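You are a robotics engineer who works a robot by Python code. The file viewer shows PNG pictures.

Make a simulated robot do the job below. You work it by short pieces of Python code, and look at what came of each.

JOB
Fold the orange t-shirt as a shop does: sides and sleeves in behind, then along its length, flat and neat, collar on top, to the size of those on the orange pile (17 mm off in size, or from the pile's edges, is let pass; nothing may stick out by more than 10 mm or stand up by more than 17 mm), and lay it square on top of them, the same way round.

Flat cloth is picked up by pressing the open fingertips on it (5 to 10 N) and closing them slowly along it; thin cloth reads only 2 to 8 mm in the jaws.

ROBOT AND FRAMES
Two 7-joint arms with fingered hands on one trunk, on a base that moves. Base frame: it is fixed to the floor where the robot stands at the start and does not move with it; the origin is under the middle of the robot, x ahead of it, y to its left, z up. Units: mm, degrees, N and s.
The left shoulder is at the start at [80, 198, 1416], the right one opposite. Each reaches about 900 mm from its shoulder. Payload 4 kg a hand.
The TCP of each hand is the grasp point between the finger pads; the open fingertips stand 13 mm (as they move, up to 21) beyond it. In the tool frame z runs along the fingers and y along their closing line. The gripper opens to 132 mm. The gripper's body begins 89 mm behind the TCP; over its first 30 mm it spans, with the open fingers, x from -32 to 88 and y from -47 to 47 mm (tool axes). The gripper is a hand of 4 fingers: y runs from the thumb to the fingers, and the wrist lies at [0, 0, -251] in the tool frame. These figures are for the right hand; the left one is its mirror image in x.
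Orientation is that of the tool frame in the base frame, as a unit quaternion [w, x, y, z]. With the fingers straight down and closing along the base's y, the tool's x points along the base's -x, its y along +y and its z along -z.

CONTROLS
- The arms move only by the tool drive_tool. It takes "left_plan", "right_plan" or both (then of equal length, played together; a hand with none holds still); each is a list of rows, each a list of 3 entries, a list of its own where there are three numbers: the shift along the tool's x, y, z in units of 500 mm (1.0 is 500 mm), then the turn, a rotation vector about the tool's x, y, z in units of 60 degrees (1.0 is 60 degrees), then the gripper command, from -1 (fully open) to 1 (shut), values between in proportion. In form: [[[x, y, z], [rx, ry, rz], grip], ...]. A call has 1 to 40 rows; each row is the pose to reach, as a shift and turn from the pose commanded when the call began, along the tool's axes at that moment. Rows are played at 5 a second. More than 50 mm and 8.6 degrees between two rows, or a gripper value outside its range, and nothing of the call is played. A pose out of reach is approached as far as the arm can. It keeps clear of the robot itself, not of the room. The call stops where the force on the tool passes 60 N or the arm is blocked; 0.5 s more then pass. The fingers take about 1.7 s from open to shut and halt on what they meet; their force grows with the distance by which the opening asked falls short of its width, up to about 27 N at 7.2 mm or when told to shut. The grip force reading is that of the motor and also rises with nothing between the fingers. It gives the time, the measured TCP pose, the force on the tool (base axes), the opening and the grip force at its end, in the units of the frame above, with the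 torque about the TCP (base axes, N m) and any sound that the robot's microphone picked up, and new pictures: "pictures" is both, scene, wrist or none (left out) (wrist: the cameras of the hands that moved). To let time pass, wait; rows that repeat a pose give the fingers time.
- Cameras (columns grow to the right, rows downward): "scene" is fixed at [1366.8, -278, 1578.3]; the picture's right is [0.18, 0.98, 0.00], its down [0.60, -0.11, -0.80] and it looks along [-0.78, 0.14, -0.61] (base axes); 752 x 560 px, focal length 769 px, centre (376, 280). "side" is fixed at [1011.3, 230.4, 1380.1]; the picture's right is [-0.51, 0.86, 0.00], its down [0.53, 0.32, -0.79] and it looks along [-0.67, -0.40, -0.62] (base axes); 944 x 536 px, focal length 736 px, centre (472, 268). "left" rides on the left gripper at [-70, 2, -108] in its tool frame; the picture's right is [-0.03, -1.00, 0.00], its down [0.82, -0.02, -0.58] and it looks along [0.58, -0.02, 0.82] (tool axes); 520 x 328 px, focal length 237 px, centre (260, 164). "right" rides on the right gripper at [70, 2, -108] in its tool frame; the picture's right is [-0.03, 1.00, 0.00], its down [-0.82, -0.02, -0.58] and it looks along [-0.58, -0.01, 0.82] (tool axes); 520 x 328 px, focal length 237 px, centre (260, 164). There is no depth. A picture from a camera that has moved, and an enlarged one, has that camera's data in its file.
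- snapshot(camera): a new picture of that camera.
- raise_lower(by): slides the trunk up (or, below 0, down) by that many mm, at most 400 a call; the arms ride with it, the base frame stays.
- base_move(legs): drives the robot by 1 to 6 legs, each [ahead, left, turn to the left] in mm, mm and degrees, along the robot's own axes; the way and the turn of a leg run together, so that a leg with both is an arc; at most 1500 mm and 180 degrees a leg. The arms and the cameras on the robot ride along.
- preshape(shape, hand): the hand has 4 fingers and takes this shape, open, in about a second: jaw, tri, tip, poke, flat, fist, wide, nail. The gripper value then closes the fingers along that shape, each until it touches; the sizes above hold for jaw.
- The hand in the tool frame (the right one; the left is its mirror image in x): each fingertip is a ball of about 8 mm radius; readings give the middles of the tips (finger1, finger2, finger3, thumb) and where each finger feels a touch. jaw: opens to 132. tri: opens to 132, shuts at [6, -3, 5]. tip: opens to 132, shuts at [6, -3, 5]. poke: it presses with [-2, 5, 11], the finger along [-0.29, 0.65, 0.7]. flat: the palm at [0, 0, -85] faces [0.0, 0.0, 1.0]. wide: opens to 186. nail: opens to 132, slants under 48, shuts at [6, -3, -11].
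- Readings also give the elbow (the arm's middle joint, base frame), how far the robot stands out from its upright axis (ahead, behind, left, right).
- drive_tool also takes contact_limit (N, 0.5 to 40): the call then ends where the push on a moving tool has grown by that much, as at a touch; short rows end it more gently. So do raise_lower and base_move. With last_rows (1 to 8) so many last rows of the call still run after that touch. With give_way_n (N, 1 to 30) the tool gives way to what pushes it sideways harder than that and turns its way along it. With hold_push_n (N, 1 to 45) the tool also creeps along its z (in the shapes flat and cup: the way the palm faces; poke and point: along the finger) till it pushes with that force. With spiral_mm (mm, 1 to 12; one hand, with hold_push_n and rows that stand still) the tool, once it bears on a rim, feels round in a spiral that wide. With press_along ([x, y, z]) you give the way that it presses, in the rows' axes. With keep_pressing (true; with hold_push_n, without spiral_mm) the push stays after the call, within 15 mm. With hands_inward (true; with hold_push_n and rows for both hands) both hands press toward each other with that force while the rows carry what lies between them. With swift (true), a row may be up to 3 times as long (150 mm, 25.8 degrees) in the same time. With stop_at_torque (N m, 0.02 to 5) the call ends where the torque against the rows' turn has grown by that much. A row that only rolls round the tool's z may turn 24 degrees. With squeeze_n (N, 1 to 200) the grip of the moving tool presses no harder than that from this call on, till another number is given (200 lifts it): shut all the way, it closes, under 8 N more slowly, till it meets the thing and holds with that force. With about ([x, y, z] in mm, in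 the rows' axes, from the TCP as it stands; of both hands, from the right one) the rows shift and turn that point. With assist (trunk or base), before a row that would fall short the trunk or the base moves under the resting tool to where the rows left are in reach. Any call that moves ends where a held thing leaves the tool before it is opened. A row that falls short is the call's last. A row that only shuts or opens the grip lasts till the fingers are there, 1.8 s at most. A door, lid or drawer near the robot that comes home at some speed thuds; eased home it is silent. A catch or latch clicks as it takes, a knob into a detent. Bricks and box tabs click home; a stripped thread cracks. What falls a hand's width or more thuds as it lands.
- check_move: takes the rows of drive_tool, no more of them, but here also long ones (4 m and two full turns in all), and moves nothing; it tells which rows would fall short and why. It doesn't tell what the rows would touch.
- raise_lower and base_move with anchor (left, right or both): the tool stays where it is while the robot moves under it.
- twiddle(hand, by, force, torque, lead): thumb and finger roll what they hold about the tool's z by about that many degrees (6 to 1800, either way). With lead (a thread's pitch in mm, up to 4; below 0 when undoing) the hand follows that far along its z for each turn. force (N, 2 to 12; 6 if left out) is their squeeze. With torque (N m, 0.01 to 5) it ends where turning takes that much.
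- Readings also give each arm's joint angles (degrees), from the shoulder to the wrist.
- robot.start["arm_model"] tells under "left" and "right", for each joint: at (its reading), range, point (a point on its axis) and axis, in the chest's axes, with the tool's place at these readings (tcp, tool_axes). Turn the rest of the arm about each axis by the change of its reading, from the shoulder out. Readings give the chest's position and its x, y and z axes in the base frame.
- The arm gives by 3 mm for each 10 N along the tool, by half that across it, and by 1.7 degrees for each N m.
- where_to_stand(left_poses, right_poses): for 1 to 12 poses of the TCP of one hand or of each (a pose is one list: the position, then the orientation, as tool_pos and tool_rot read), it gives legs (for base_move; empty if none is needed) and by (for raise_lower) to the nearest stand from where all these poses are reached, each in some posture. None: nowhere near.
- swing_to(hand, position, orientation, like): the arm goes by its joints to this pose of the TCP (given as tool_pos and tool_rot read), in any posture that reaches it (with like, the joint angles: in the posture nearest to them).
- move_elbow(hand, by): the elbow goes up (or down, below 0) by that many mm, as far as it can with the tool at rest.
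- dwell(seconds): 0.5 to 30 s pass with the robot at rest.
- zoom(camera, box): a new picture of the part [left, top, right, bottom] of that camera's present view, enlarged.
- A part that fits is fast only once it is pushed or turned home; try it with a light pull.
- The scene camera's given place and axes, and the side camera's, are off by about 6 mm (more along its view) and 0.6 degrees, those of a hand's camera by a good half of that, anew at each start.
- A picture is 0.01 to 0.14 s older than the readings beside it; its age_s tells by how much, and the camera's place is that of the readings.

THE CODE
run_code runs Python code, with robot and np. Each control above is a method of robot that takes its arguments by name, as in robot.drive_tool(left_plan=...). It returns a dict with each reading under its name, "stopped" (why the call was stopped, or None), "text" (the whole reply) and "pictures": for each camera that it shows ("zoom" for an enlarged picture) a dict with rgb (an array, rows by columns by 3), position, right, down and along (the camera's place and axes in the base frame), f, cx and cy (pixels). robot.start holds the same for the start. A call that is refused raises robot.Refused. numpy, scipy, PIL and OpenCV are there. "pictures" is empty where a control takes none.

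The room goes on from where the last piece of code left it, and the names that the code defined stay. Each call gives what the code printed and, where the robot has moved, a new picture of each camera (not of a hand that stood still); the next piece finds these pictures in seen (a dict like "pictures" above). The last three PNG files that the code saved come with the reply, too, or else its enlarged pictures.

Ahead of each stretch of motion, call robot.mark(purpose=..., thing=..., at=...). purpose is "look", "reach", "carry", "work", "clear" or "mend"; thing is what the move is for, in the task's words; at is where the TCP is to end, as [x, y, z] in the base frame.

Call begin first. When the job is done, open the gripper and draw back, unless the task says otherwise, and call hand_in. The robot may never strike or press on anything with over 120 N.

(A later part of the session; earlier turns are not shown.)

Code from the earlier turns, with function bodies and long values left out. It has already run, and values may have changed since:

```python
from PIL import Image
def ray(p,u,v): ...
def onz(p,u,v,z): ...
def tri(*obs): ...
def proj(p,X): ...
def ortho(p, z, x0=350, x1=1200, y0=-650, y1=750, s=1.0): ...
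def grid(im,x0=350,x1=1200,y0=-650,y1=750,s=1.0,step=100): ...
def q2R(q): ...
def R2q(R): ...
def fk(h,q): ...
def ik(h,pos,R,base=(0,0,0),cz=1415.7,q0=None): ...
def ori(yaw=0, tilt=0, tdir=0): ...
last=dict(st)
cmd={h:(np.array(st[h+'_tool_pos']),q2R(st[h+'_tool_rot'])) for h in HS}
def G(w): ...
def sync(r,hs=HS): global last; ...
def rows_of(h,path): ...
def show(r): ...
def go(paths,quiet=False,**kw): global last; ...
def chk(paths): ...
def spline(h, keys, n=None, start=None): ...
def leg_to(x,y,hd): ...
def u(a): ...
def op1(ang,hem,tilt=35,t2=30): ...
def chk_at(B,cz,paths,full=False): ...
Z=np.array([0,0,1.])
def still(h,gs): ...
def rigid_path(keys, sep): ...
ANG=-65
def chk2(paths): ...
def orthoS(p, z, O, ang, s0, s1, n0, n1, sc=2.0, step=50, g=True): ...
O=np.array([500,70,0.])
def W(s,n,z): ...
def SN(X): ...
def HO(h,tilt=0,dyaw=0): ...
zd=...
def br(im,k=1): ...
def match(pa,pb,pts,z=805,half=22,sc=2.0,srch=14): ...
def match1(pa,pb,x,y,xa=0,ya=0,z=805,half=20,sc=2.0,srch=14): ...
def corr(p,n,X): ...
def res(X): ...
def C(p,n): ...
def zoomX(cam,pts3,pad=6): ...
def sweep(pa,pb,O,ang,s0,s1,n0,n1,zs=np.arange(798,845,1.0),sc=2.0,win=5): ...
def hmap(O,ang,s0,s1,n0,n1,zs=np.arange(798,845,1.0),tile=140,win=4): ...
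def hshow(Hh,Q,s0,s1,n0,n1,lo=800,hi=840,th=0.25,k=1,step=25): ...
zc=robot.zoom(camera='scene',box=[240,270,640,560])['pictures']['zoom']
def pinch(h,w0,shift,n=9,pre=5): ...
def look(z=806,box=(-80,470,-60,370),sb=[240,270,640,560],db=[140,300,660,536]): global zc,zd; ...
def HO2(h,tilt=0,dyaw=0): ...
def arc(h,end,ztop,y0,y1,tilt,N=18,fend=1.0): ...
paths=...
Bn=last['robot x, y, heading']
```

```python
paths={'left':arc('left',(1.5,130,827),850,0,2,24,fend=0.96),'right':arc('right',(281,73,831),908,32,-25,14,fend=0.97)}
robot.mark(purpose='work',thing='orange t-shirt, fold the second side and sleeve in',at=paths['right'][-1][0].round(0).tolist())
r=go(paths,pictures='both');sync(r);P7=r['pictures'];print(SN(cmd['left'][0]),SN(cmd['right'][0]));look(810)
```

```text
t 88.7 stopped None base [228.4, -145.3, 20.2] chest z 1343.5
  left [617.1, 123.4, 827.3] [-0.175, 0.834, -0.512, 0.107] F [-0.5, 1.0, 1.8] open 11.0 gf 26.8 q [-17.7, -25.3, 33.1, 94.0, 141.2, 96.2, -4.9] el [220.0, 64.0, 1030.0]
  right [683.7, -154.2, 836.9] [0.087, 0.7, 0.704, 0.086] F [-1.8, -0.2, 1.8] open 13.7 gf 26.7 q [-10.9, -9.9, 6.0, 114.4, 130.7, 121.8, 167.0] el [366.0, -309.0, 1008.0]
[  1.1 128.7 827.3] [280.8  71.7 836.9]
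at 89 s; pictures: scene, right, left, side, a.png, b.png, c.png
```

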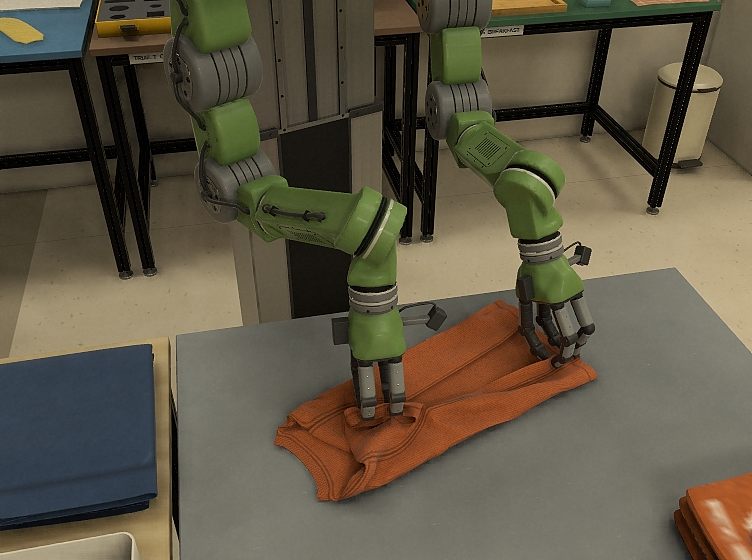

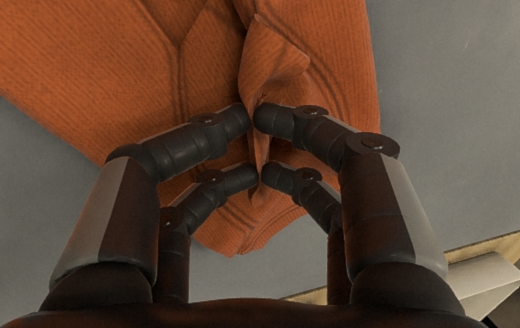

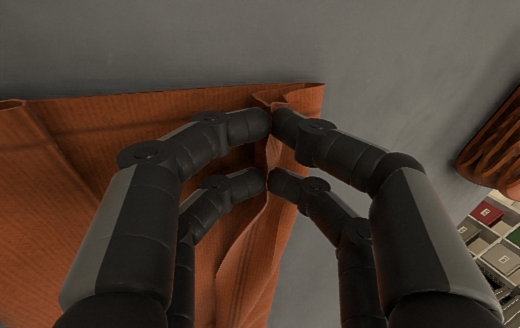

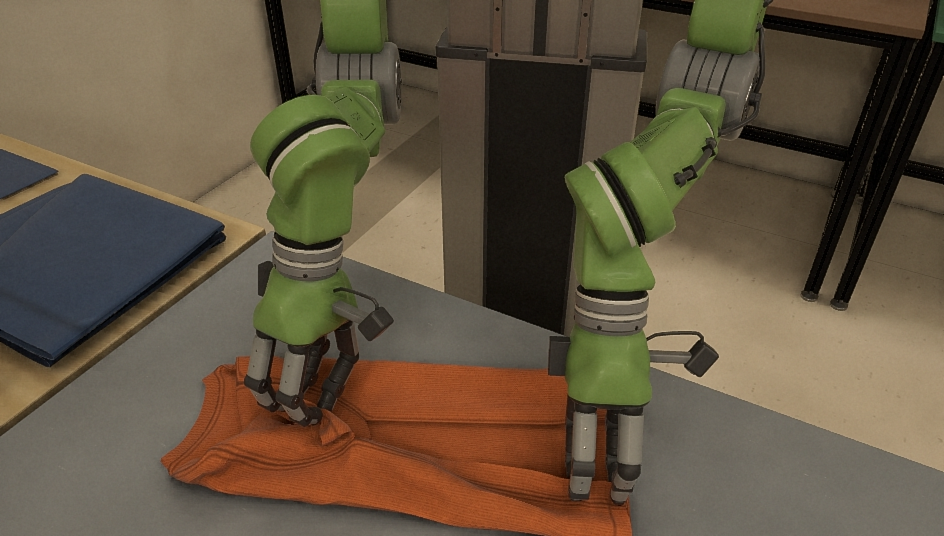

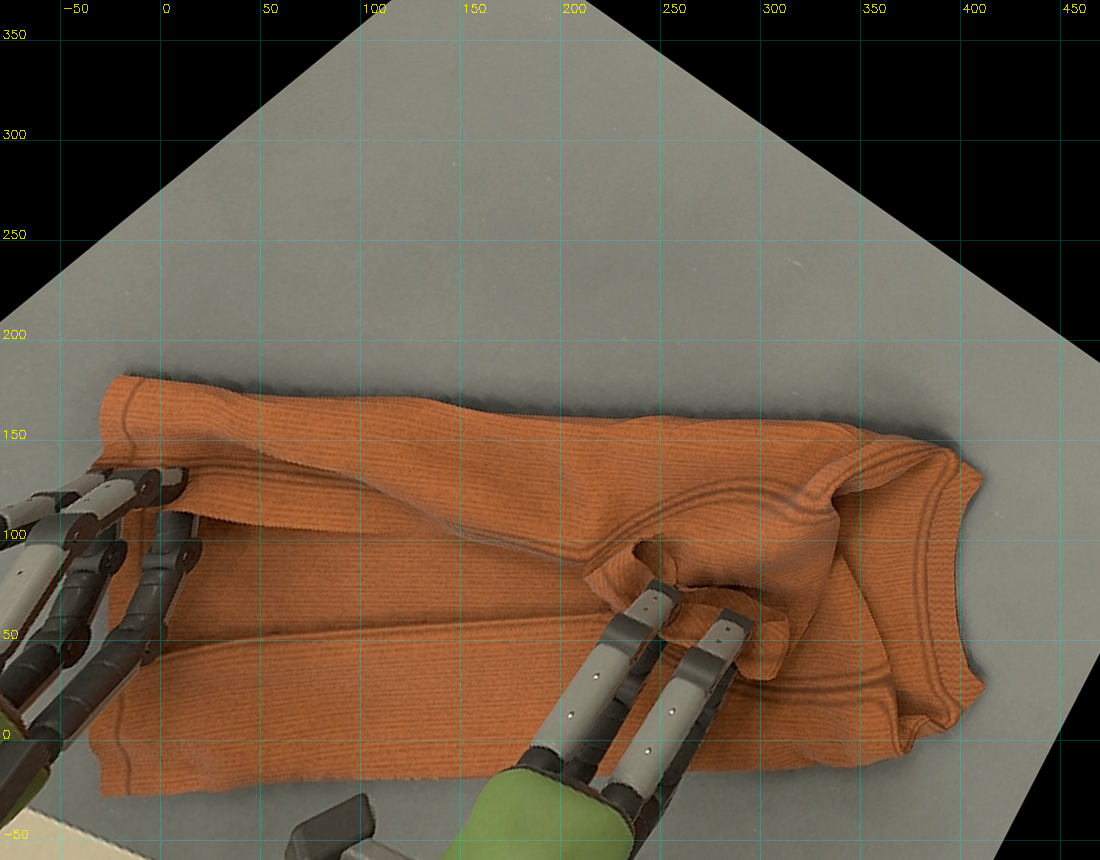

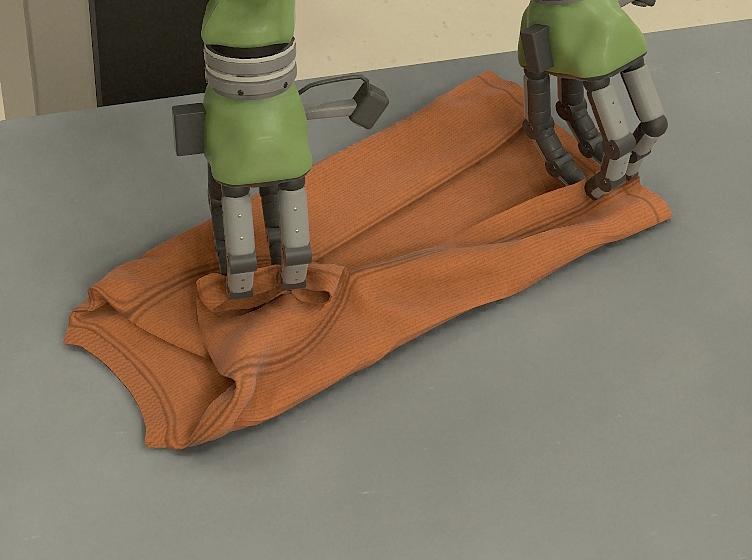

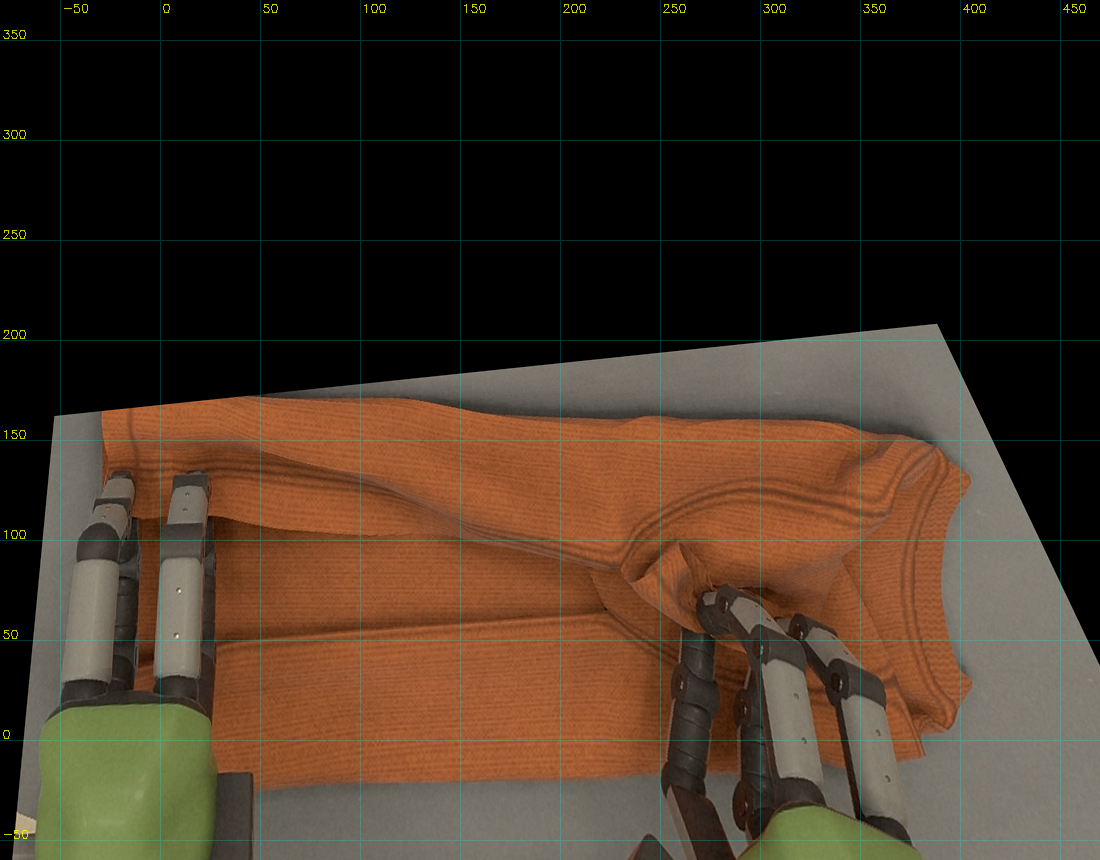

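```python
zb=C(robot.zoom(camera='scene',box=[300,390,440,510])['pictures']['zoom'],'scene')
ze=C(robot.zoom(camera='side',box=[150,385,400,520])['pictures']['zoom'],'side')
za=C(robot.zoom(camera='left',box=[220,65,340,140])['pictures']['zoom'],'left')
Image.fromarray(br(za['rgb'],2)).save('a.png');Image.fromarray(br(zb['rgb'])).save('b.png');Image.fromarray(br(ze['rgb'])).save('c.png')
```

```text
at 93 s; pictures: a.png, b.png, c.png
```

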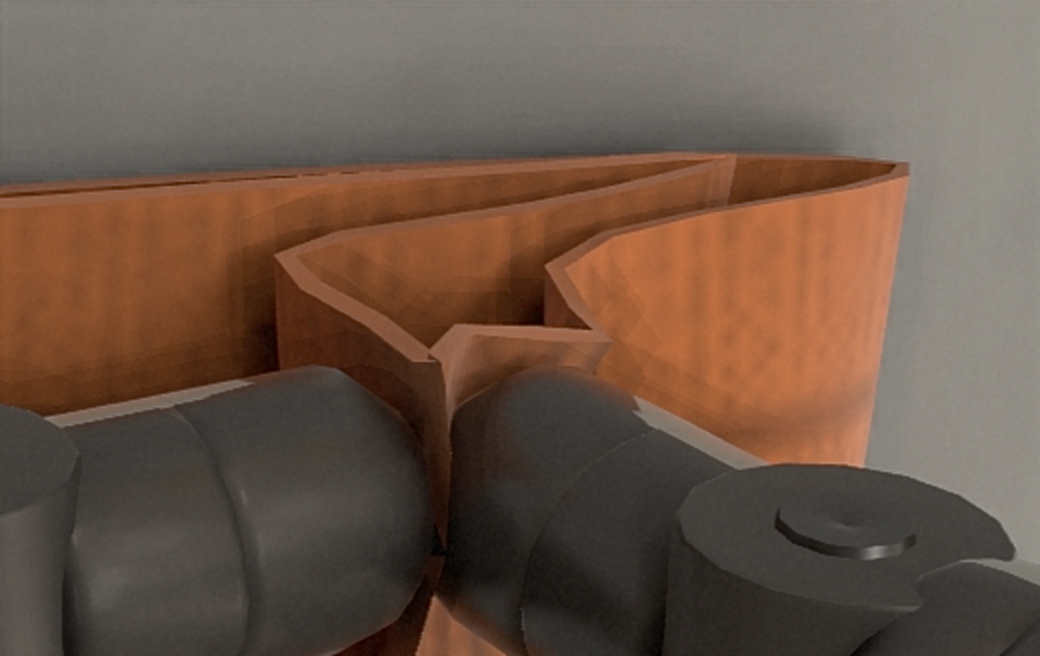

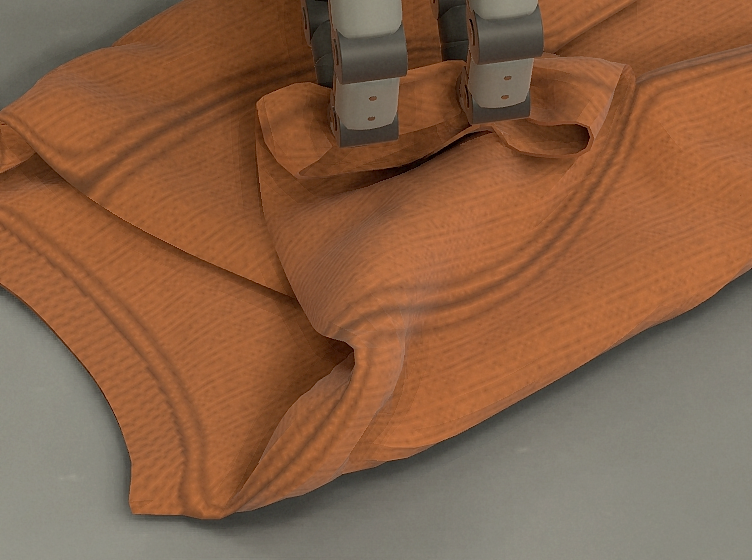

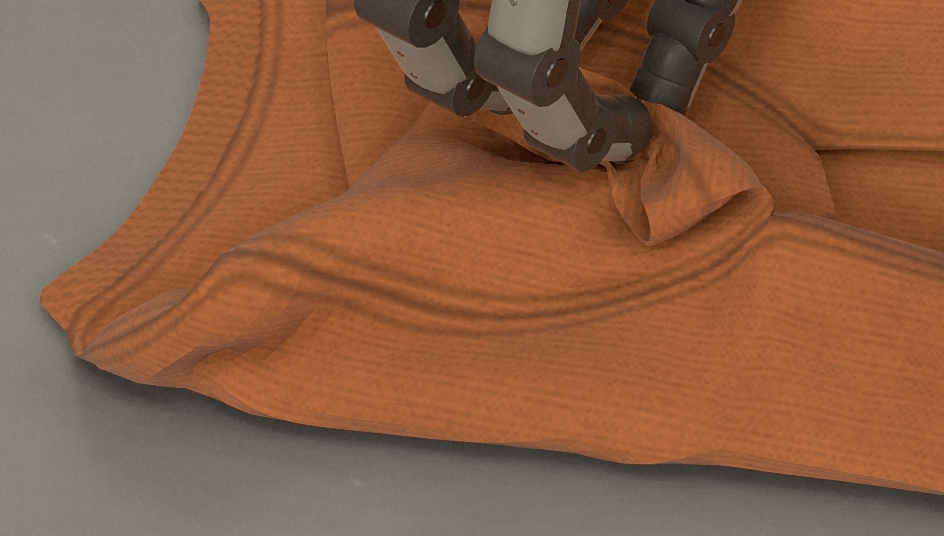

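```python
pl=spline('left',[(3,W(1.5,108,832),HO2('left',24,2),1),(6,W(2,88,827),HO2('left',24,2),1)])
robot.mark(purpose='work',thing='orange t-shirt, draw the second side fold to width',at=pl[-1][0].round(0).tolist())
if chk2({'left':pl}):
    r=go({'left':pl},pictures='both');look(810)
    za=C(robot.zoom(camera='left',box=[220,55,380,155])['pictures']['zoom'],'left');Image.fromarray(br(za['rgb'],2)).save('c.png')
```

```text
ok
t 95.0 stopped None base [228.4, -145.3, 20.2] chest z 1343.5
  left [581.0, 104.7, 827.5] [-0.175, 0.834, -0.512, 0.107] F [0.6, 1.0, 2.3] open 11.0 gf 26.7 q [-21.5, -32.0, 33.0, 100.2, 139.7, 96.1, -1.0] el [184.0, 65.0, 1034.0]
  right [683.7, -154.5, 837.0] [0.087, 0.7, 0.704, 0.086] F [-1.6, 0.5, 2.9] open 13.7 gf 27.5 q [-10.8, -10.0, 6.0, 114.4, 130.8, 121.8, 167.0] el [366.0, -309.0, 1008.0]
at 97 s; pictures: scene, left, side, a.png, b.png, c.png
```

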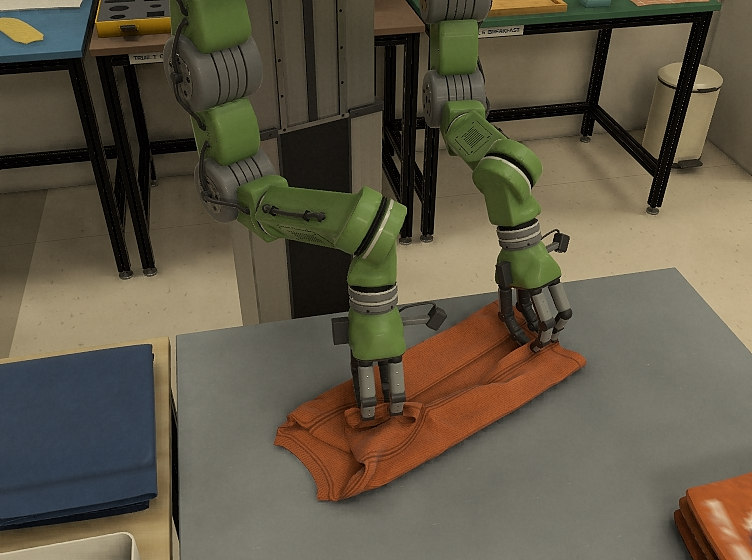

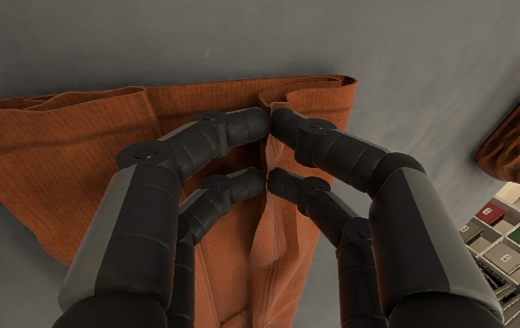

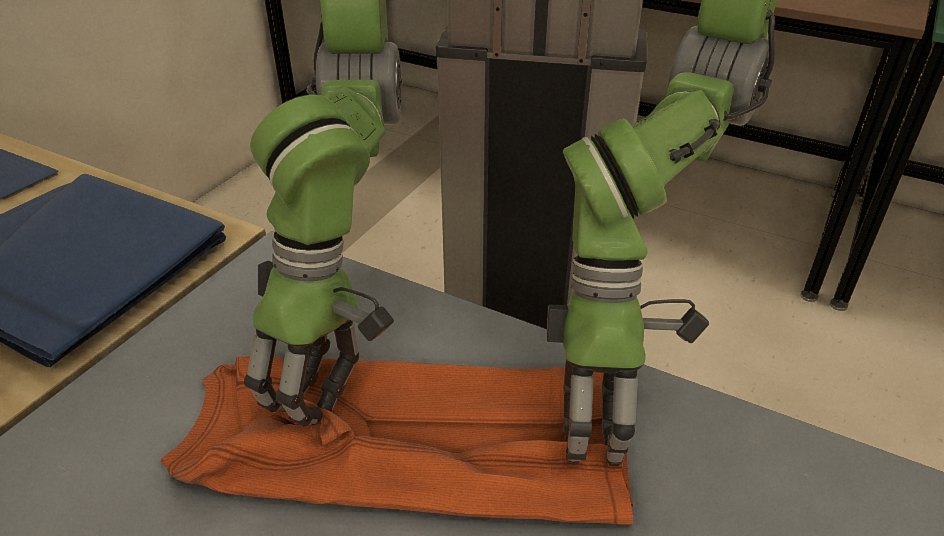

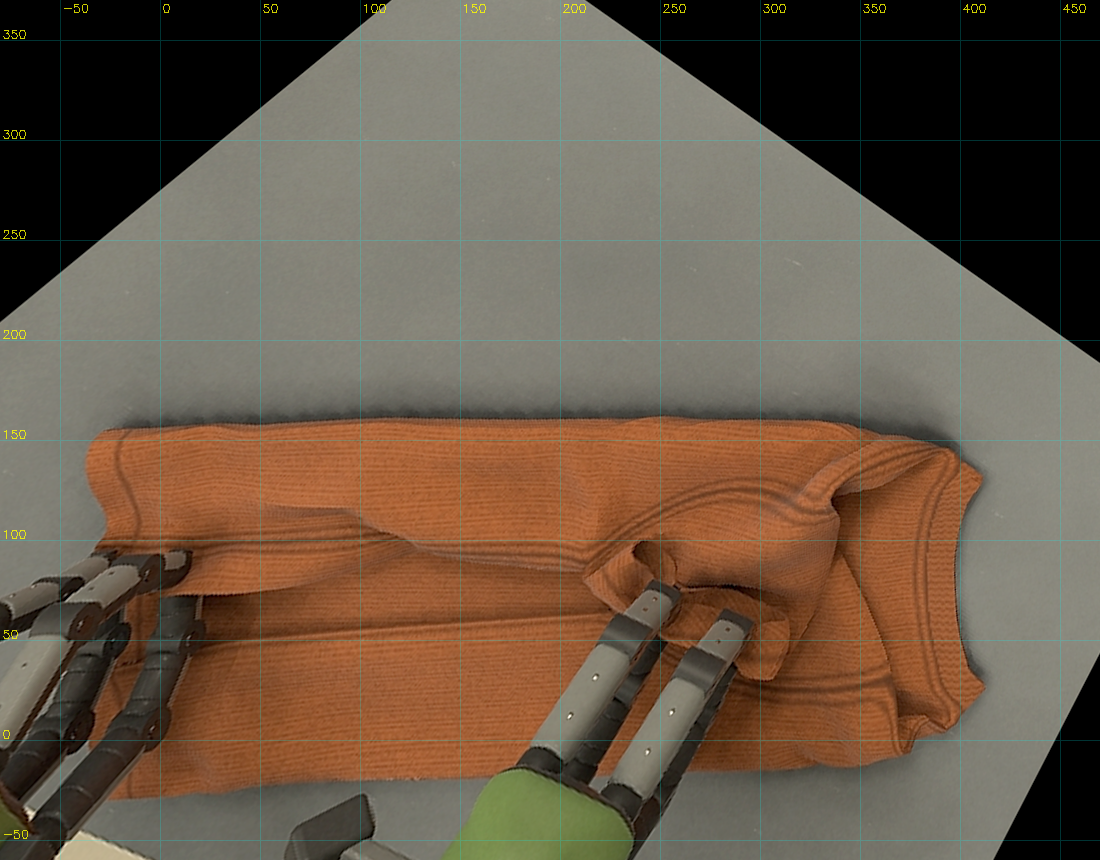

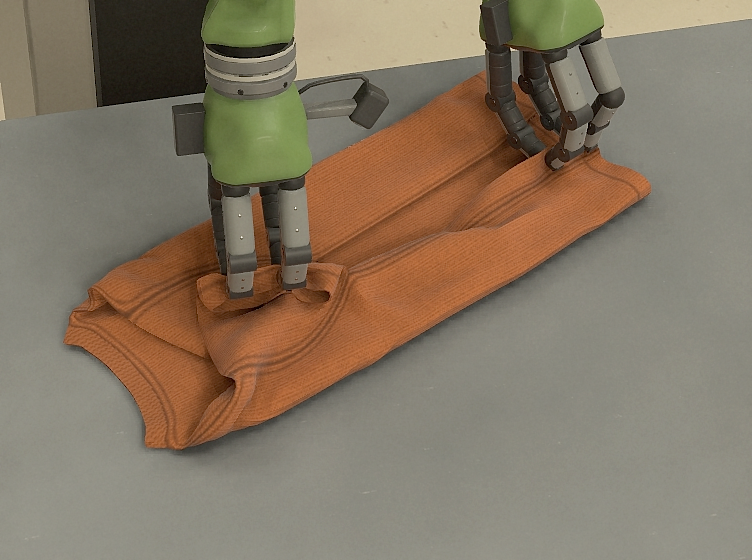

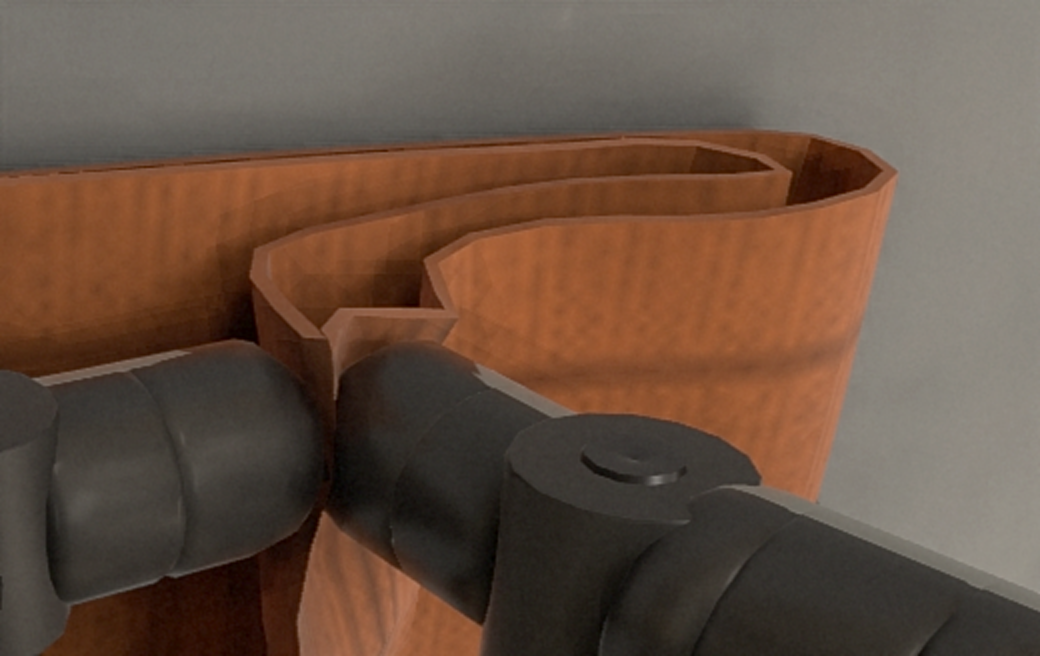

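```python
def by_far_tip(h,s,n,z,t,w,dy):
    # pose whose far (outer) fingertip pair has its middle at s,n,z
    d=u(ANG+dy+90);c,sn=np.cos(np.radians(t)),np.sin(np.radians(t))
    return (W(s,n,z)-(w/2+8)*(c*d+sn*Z)-5*(sn*d-c*Z),HO2(h,t,dy),G(w))
pl=[by_far_tip('left',2,n,z,t,w,2) for n,z,t,w in ((98,826,20,10),(97,825,13,20),(93,824,6,24),(86,823,0,24),(79,822,-4,24),(76,826,-4,24),(76,845,-2,24))]
pl+=[(W(25,65,880),HO2('left',0,2),G(26)),(W(60,70,895),HO2('left',0,2),G(28))]
d=np.array([np.sin(np.radians(25)),np.cos(np.radians(25))]);f0=np.array([280.8,71.7])+d*10
pr=[by_far_tip('right',*(f0-d*a),z,t,w,-25) for a,z,t,w in ((0,833,13,12),(2,831,8,24),(8,829,3,28),(16,828,0,28),(24,828,-3,28),(28,832,-3,28),(28,850,-2,28))]
pr+=[(W(275,50,885),HO2('right',0,-18),G(28)),(W(285,70,900),HO2('right',0,-10),G(28))]
if chk2({'left':pl,'right':pr}):
    robot.mark(purpose='clear',thing='orange t-shirt, second side fold',at=pr[-1][0].round(0).tolist())
    r=go({'left':pl,'right':pr},pictures='both');P8=r['pictures'];look(810)
```

```text
ok
t 103.2 stopped None base [228.4, -145.3, 20.2] chest z 1343.5
  left [590.5, 45.1, 894.8] [0.0, 0.854, -0.521, -0.001] F [-0.9, 0.0, 0.1] open 26.3 gf 0.1 q [-23.4, -21.8, 54.7, 79.1, 121.1, 146.3, -28.5] el [293.0, 61.0, 1066.0]
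  right [685.3, -158.7, 899.8] [-0.002, 0.611, 0.792, 0.0] F [-0.8, 0.5, 0.4] open 27.7 gf 0.1 q [-4.8, -13.0, 35.7, 95.6, 104.9, 165.0, 115.2] el [425.0, -281.0, 1039.0]
at 103 s; pictures: scene, right, left, side, a.png, b.png, c.png
```

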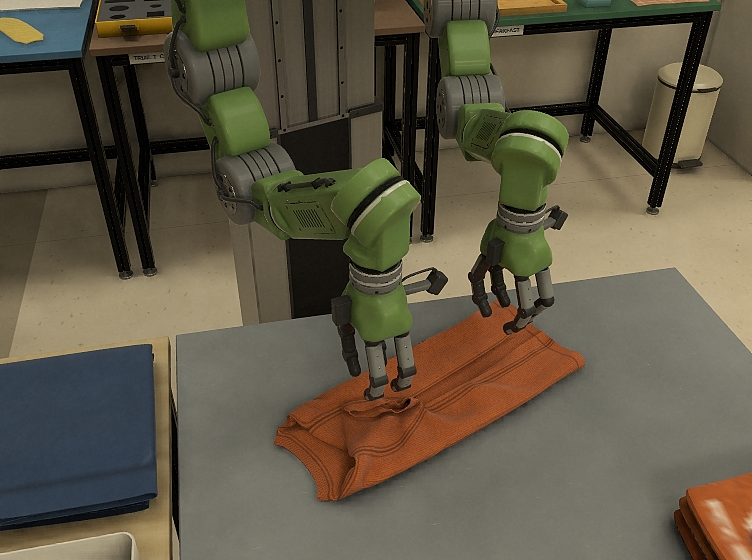

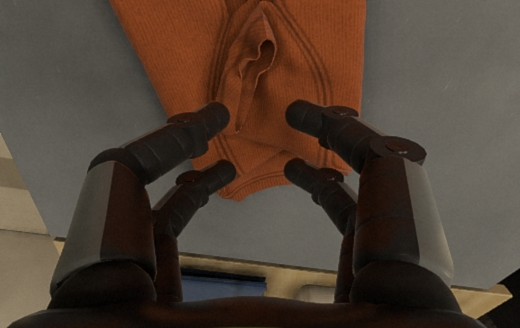

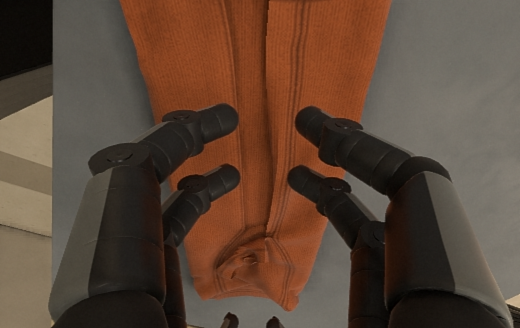

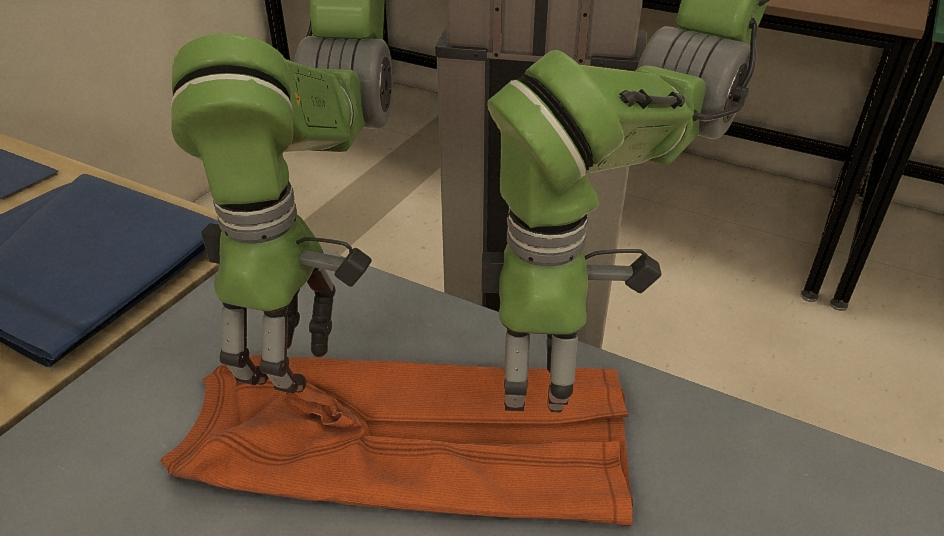

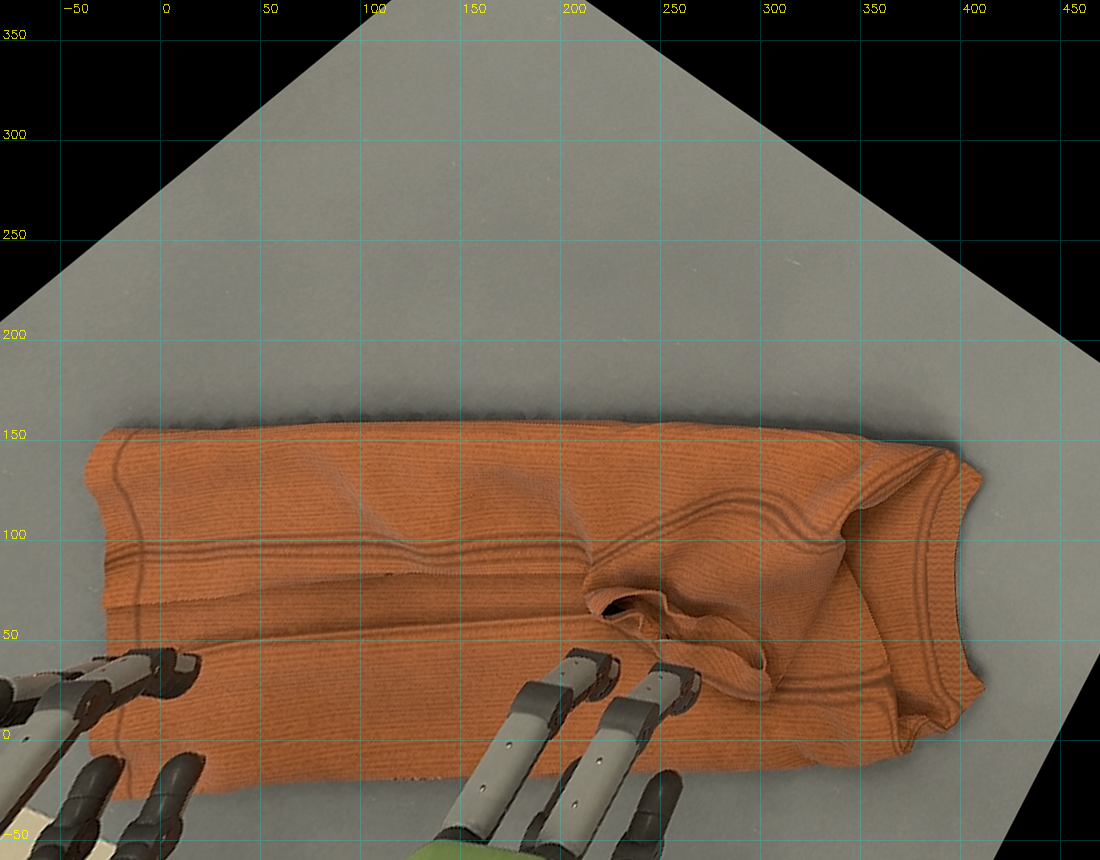

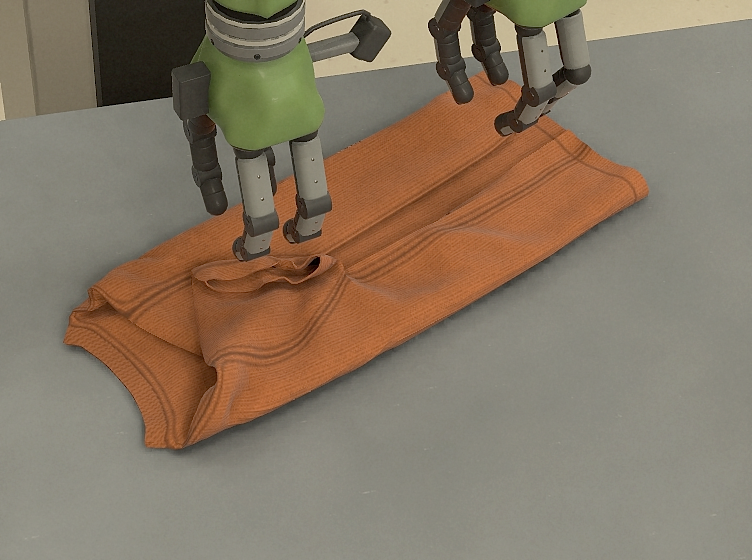

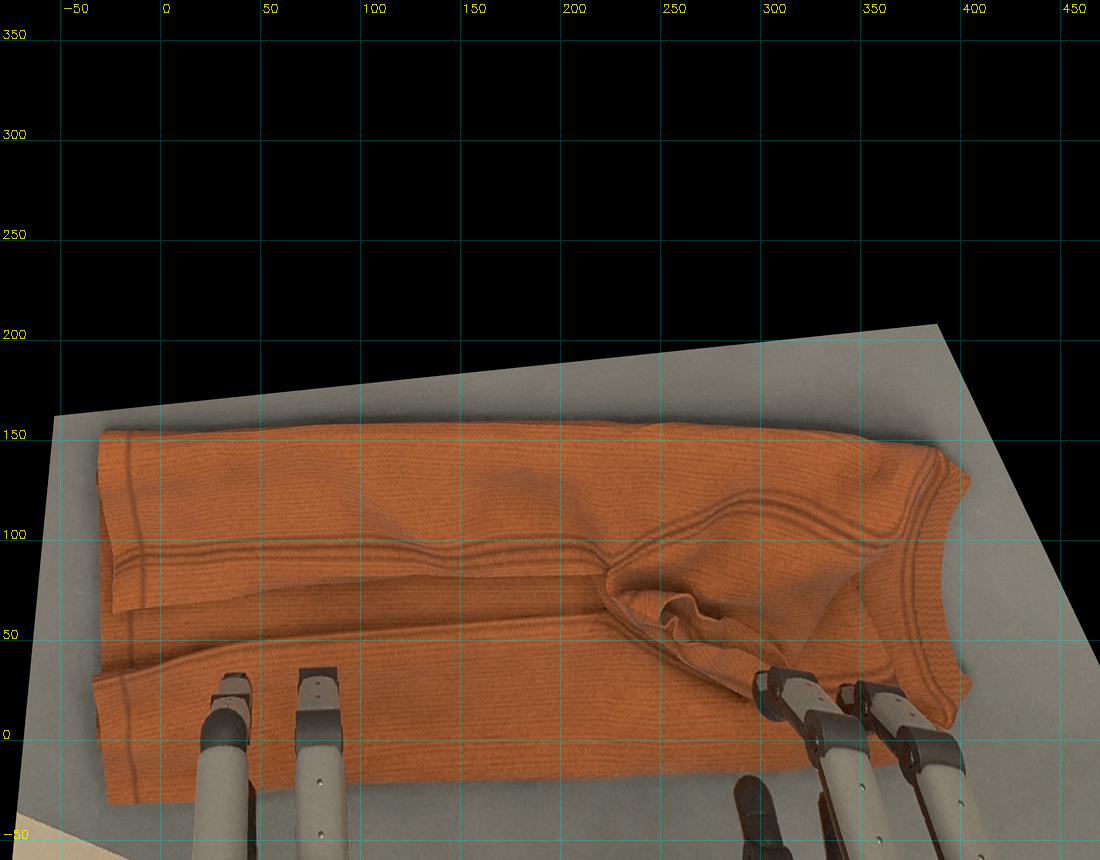

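```python
zb=C(robot.zoom(camera='scene',box=[290,390,440,510])['pictures']['zoom'],'scene')
ze=C(robot.zoom(camera='side',box=[150,375,400,515])['pictures']['zoom'],'side')
za=C(robot.zoom(camera='right',box=[160,0,400,210])['pictures']['zoom'],'right')
Image.fromarray(br(za['rgb'],2)).save('a.png');Image.fromarray(br(zb['rgb'])).save('b.png');Image.fromarray(br(ze['rgb'])).save('c.png')
```

```text
at 103 s; pictures: a.png, b.png, c.png
```

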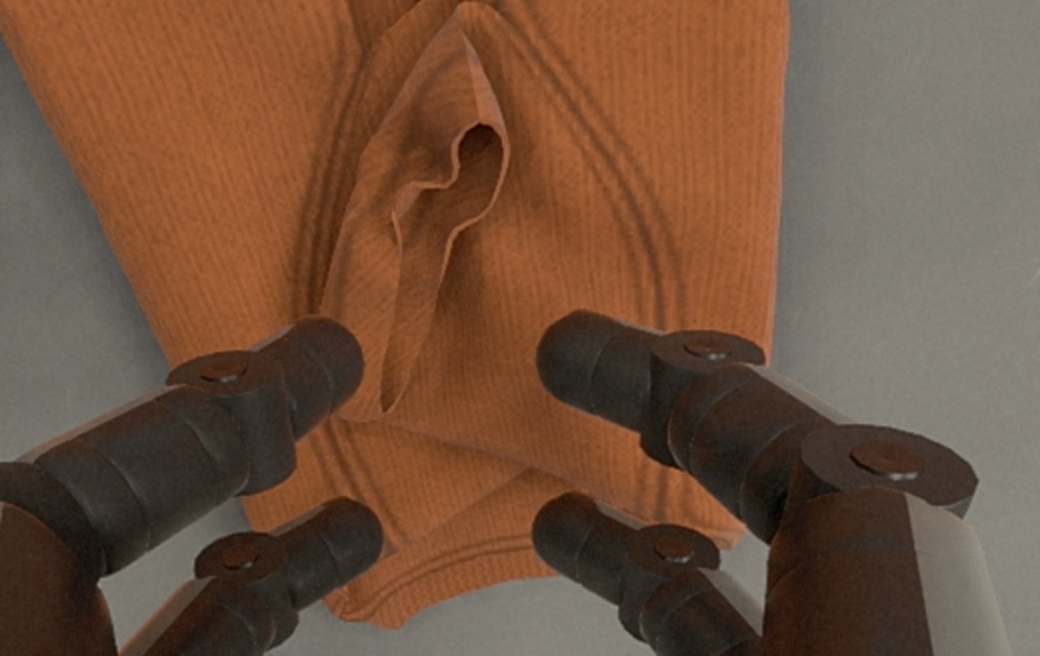

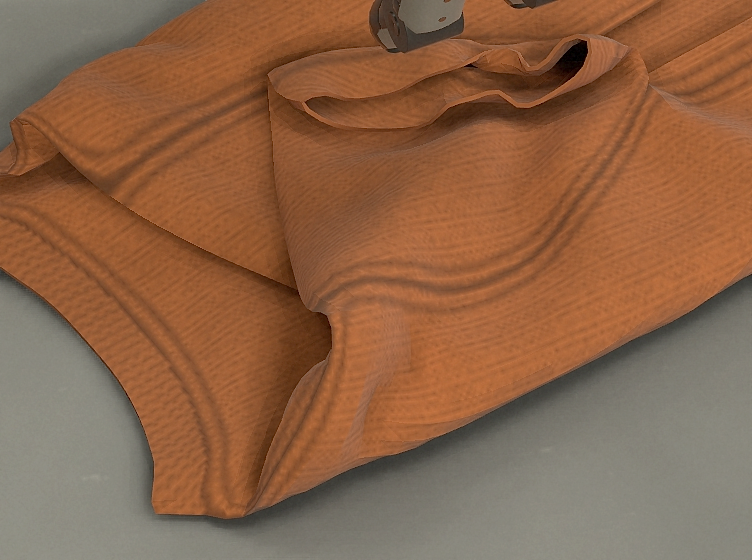

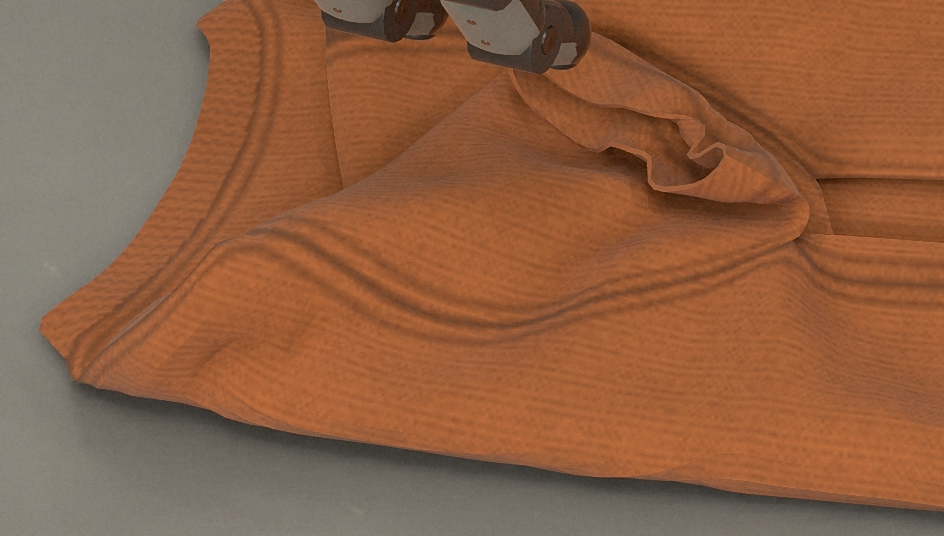

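```python
def T(*o): x,e=tri(*o);return SN(x).tolist(),e
print('seam end',T((zb,308,298),(ze,262,231)))
print('kink',T((zb,330,322),(ze,215,246)))
print('edge',T((zb,325,360),(ze,175,292)),T((zb,298,385),(ze,152,304)))
print('rib',T((zb,243,517),(ze,75,378)))
print('seam mid',T((zb,490,285),(ze,480,325)))
print('armpit',T((zb,648,85),(ze,797,243)))
print('cuff tip',T((zb,302,103),(za,194,206)))
print('cuff ua',T((zb,588,38),(ze,722,146),(za,241,62)))
print('cuff lip',T((zb,522,105),(ze,652,188),(za,243,108)),T((zb,497,93),(ze,648,160),(za,226,117)))
print('cuff upper lip',T((zb,470,62),(ze,678,122),(za,199,102)))
print('crease corner',T((zb,268,76),(za,167,209)))
```

```text
seam end ([350.2, 112.3, 831.2], [0.8, 0.8])
kink ([354.1, 127.6, 841.5], [0.7, 0.7])
edge ([360.9, 136.7, 837.6], [1.1, 1.1]) ([368.4, 135.6, 831.3], [1.6, 1.6])
rib ([391.9, 142.8, 805.4], [0.4, 0.4])
seam mid ([296.4, 119.8, 808.9], [0.6, 0.6])
armpit ([221.2, 93.5, 818.3], [0.2, 0.2])
cuff tip ([308.9, 46.6, 823.7], [0.1, 0.1])
cuff ua ([239.6, 86.4, 843.6], [1.4, 0.9, 0.6])
cuff lip ([260.5, 84.2, 825.3], [1.1, 1.0, 1.8]) ([263.5, 75.6, 825.1], [1.3, 0.5, 1.7])
cuff upper lip ([258.5, 61.3, 822.1], [1.8, 1.3, 3.0])
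crease corner ([309.4, 29.9, 820.4], [0.0, 0.0])
at 103 s; pictures: none, as the robot has not moved
```

```python
def spread_pose(h,A,zA,L,zB,dy,far_moves=True,side=-1):
    # A: (s,n) of the anchoring tip; the moving tip is L away along the closing line; side: which tip of the pair works (-1 = lower s)
    sg=1 if far_moves else -1
    t=np.degrees(np.arcsin(sg*(zB-zA)/L));d=u(ANG+dy+90);c,sn=np.cos(np.radians(t)),np.sin(np.radians(t))
    mid=W(A[0],A[1],zA)+sg*L/2*(c*d+sn*Z)-side*18*u(ANG+dy)
    return (mid-5*(sn*d-c*Z),HO2(h,t,dy),G(L-16))
A=(359,95);dy=-17
p0=spread_pose('right',A,809.5,30,820,dy)
pr=spline('right',[(4,p0[0]+Z*55,HO2('right',12,dy),G(18)),(6,p0[0]+Z*22,p0[1],p0[2]),(8,p0[0]+Z*3,p0[1],p0[2]),(9,p0[0],p0[1],p0[2])])
pr+=[spread_pose('right',A,809.5,L,zB,dy) for L,zB in ((36,820),(43,819),(50,818),(56,817),(61,816),(65,815))]
if chk2({'right':pr}):
    robot.mark(purpose='mend',thing='orange t-shirt, standing tent at the far shoulder',at=pr[-1][0].round(0).tolist())
    r=go({'right':pr},pictures='both')
    zb=C(robot.zoom(camera='scene',box=[260,390,440,530])['pictures']['zoom'],'scene')
    ze=C(robot.zoom(camera='side',box=[130,375,400,525])['pictures']['zoom'],'side')
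    Image.fromarray(br(zb['rgb'])).save('b.png');Image.fromarray(br(ze['rgb'])).save('c.png');Image.fromarray(orthoS(zb,808,O,ANG,200,440,-40,200,3,25)).save('a.png')
```

```text
ok
t 106.7 stopped None base [228.4, -145.3, 20.2] chest z 1343.7
  left [589.7, 45.0, 895.0] [0.0, 0.854, -0.521, -0.001] F [-1.2, -0.6, -0.3] open 26.3 gf 0.2 q [-23.4, -21.9, 54.7, 79.1, 121.1, 146.3, -28.5] el [292.0, 61.0, 1066.0]
  right [771.4, -229.2, 817.7] [0.023, 0.658, 0.752, 0.031] F [-2.2, 0.3, 4.8] open 46.6 gf 19.2 q [9.4, 0.1, 16.7, 88.1, 136.1, 125.1, 139.4] el [452.0, -291.0, 1025.0]
at 107 s; pictures: scene, right, side, b.png, c.png, a.png
```

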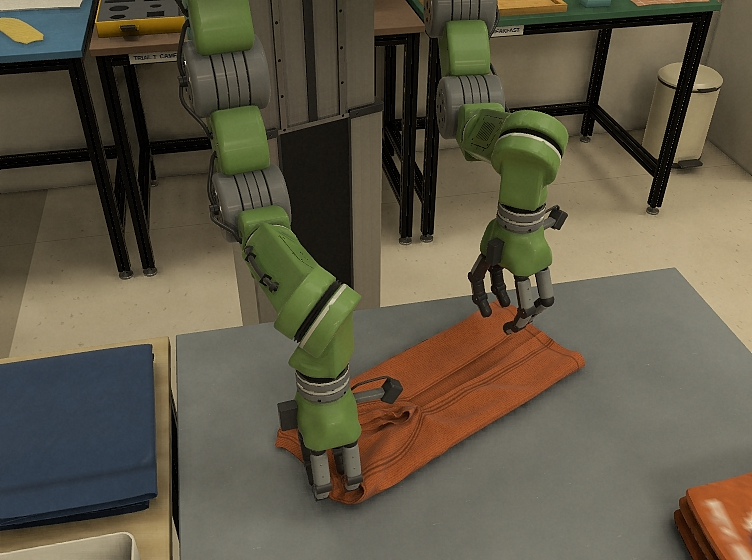

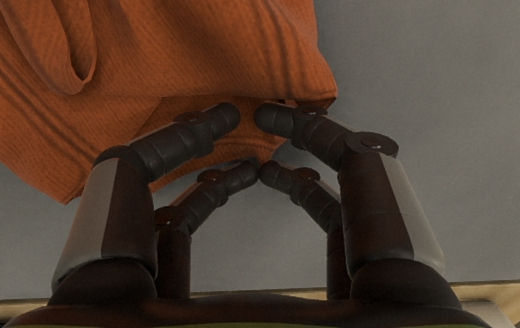

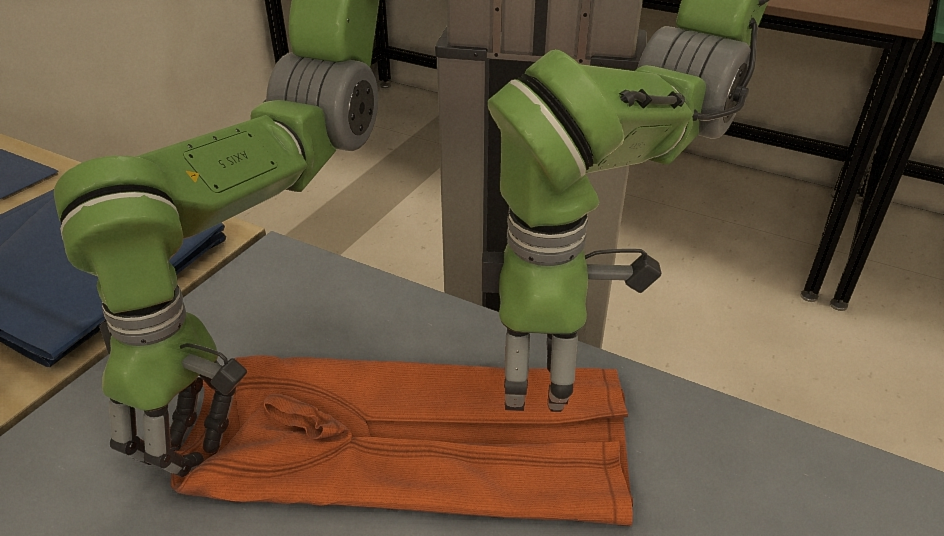

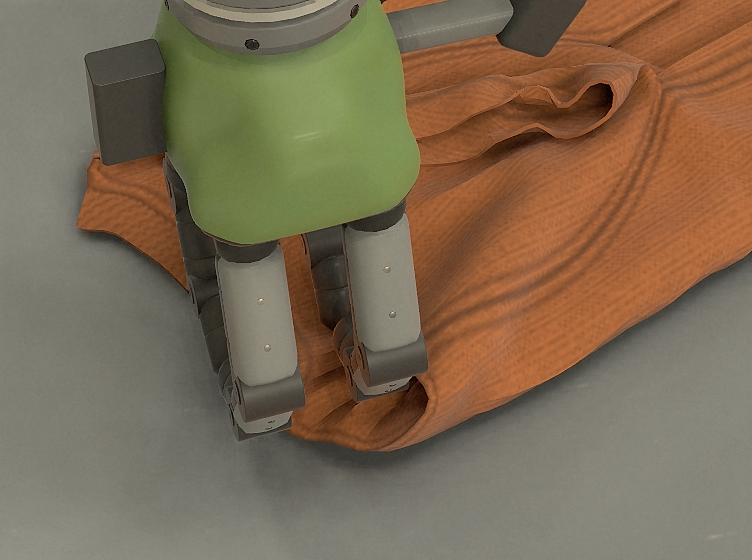

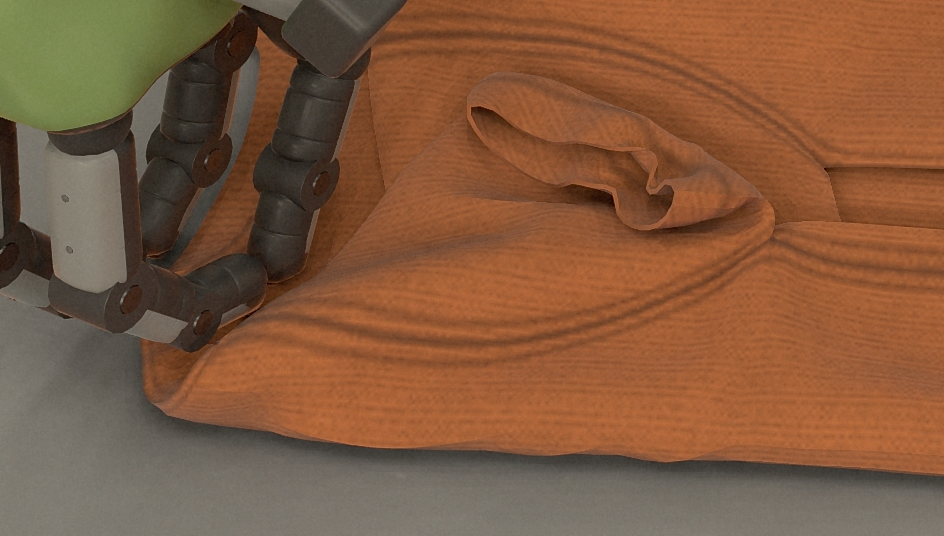

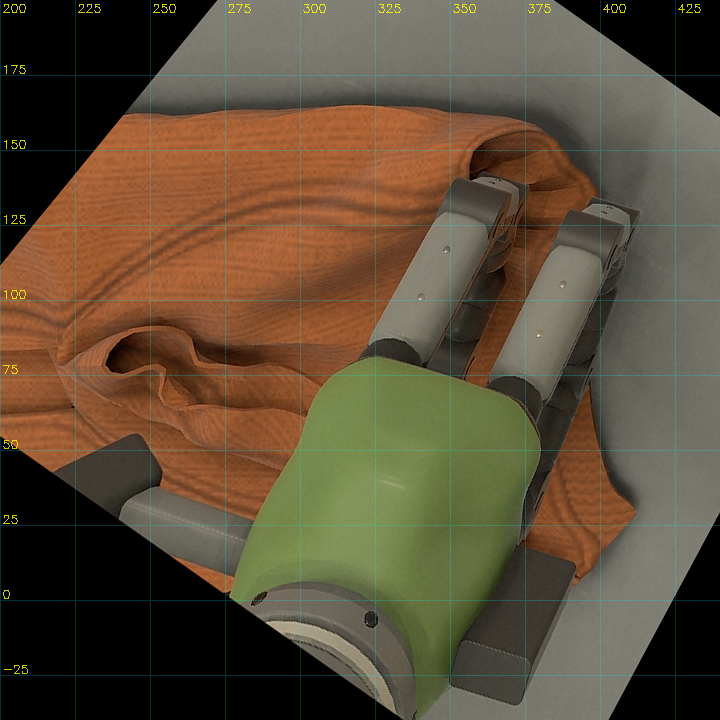

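```python
print(r['text'])
Rr=q2R(r['right_tool_rot'])
print([SN(np.array(r['right_tool_pos'])+Rr.apply(t)).tolist() for t in r['right_fingertips']])
z=robot.zoom(camera='right',box=[170,60,370,210])
```

```text
time: 106.7
left_tool_pos: [589.7, 45.0, 895.0]
left_tool_rot: [0.0, 0.854, -0.521, -0.001]
left_force: [-1.2, -0.6, -0.3]
left_moment: [0.28, 0.03, 0.12]
left_opening: 26.3
left_gripper_force: 0.2
left_shape: jaw
left_fingertips: [[-17.7, 21.8, 5.2], [17.2, 21.8, 4.8], [17.9, -21.5, 5.8], [-18.0, -22.1, 6.0]]
left_joint angles: [-23.4, -21.9, 54.7, 79.1, 121.1, 146.3, -28.5]
left_elbow: [292.0, 61.0, 1066.0]
right_tool_pos: [771.4, -229.2, 817.7]
right_tool_rot: [0.023, 0.658, 0.752, 0.031]
right_force: [-2.2, 0.3, 4.8]
right_moment: [0.19, 0.03, 0.16]
right_opening: 46.6
right_gripper_force: 19.2
right_shape: jaw
right_fingertips: [[17.4, 22.5, 4.4], [-17.8, 23.3, 4.2], [-18.4, -23.9, 2.9], [18.9, -35.3, 3.9]]
right_joint angles: [9.4, 0.1, 16.7, 88.1, 136.1, 125.1, 139.4]
right_elbow: [452.0, -291.0, 1025.0]
right joints allow a turn about the tool's z of: [30.0, -320.0]
trunk travel left (down, up): [-753.0, 87.0]
robot x, y, heading: [228.4, -145.3, 20.2]
stands out: [550.0, 280.0, 300.0, 320.0]
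chest position: [228.7, -148.4, 1343.7]
chest axes: [[0.9382, 0.346, -0.0014], [-0.346, 0.9382, 0.0002], [0.0014, 0.0003, 1.0]]
[[376.0, 146.5, 815.2], [409.9, 136.7, 815.2], [396.4, 91.5, 812.9], [357.4, 91.9, 811.2]]
at 108 s; pictures: 142_zoom.png
```

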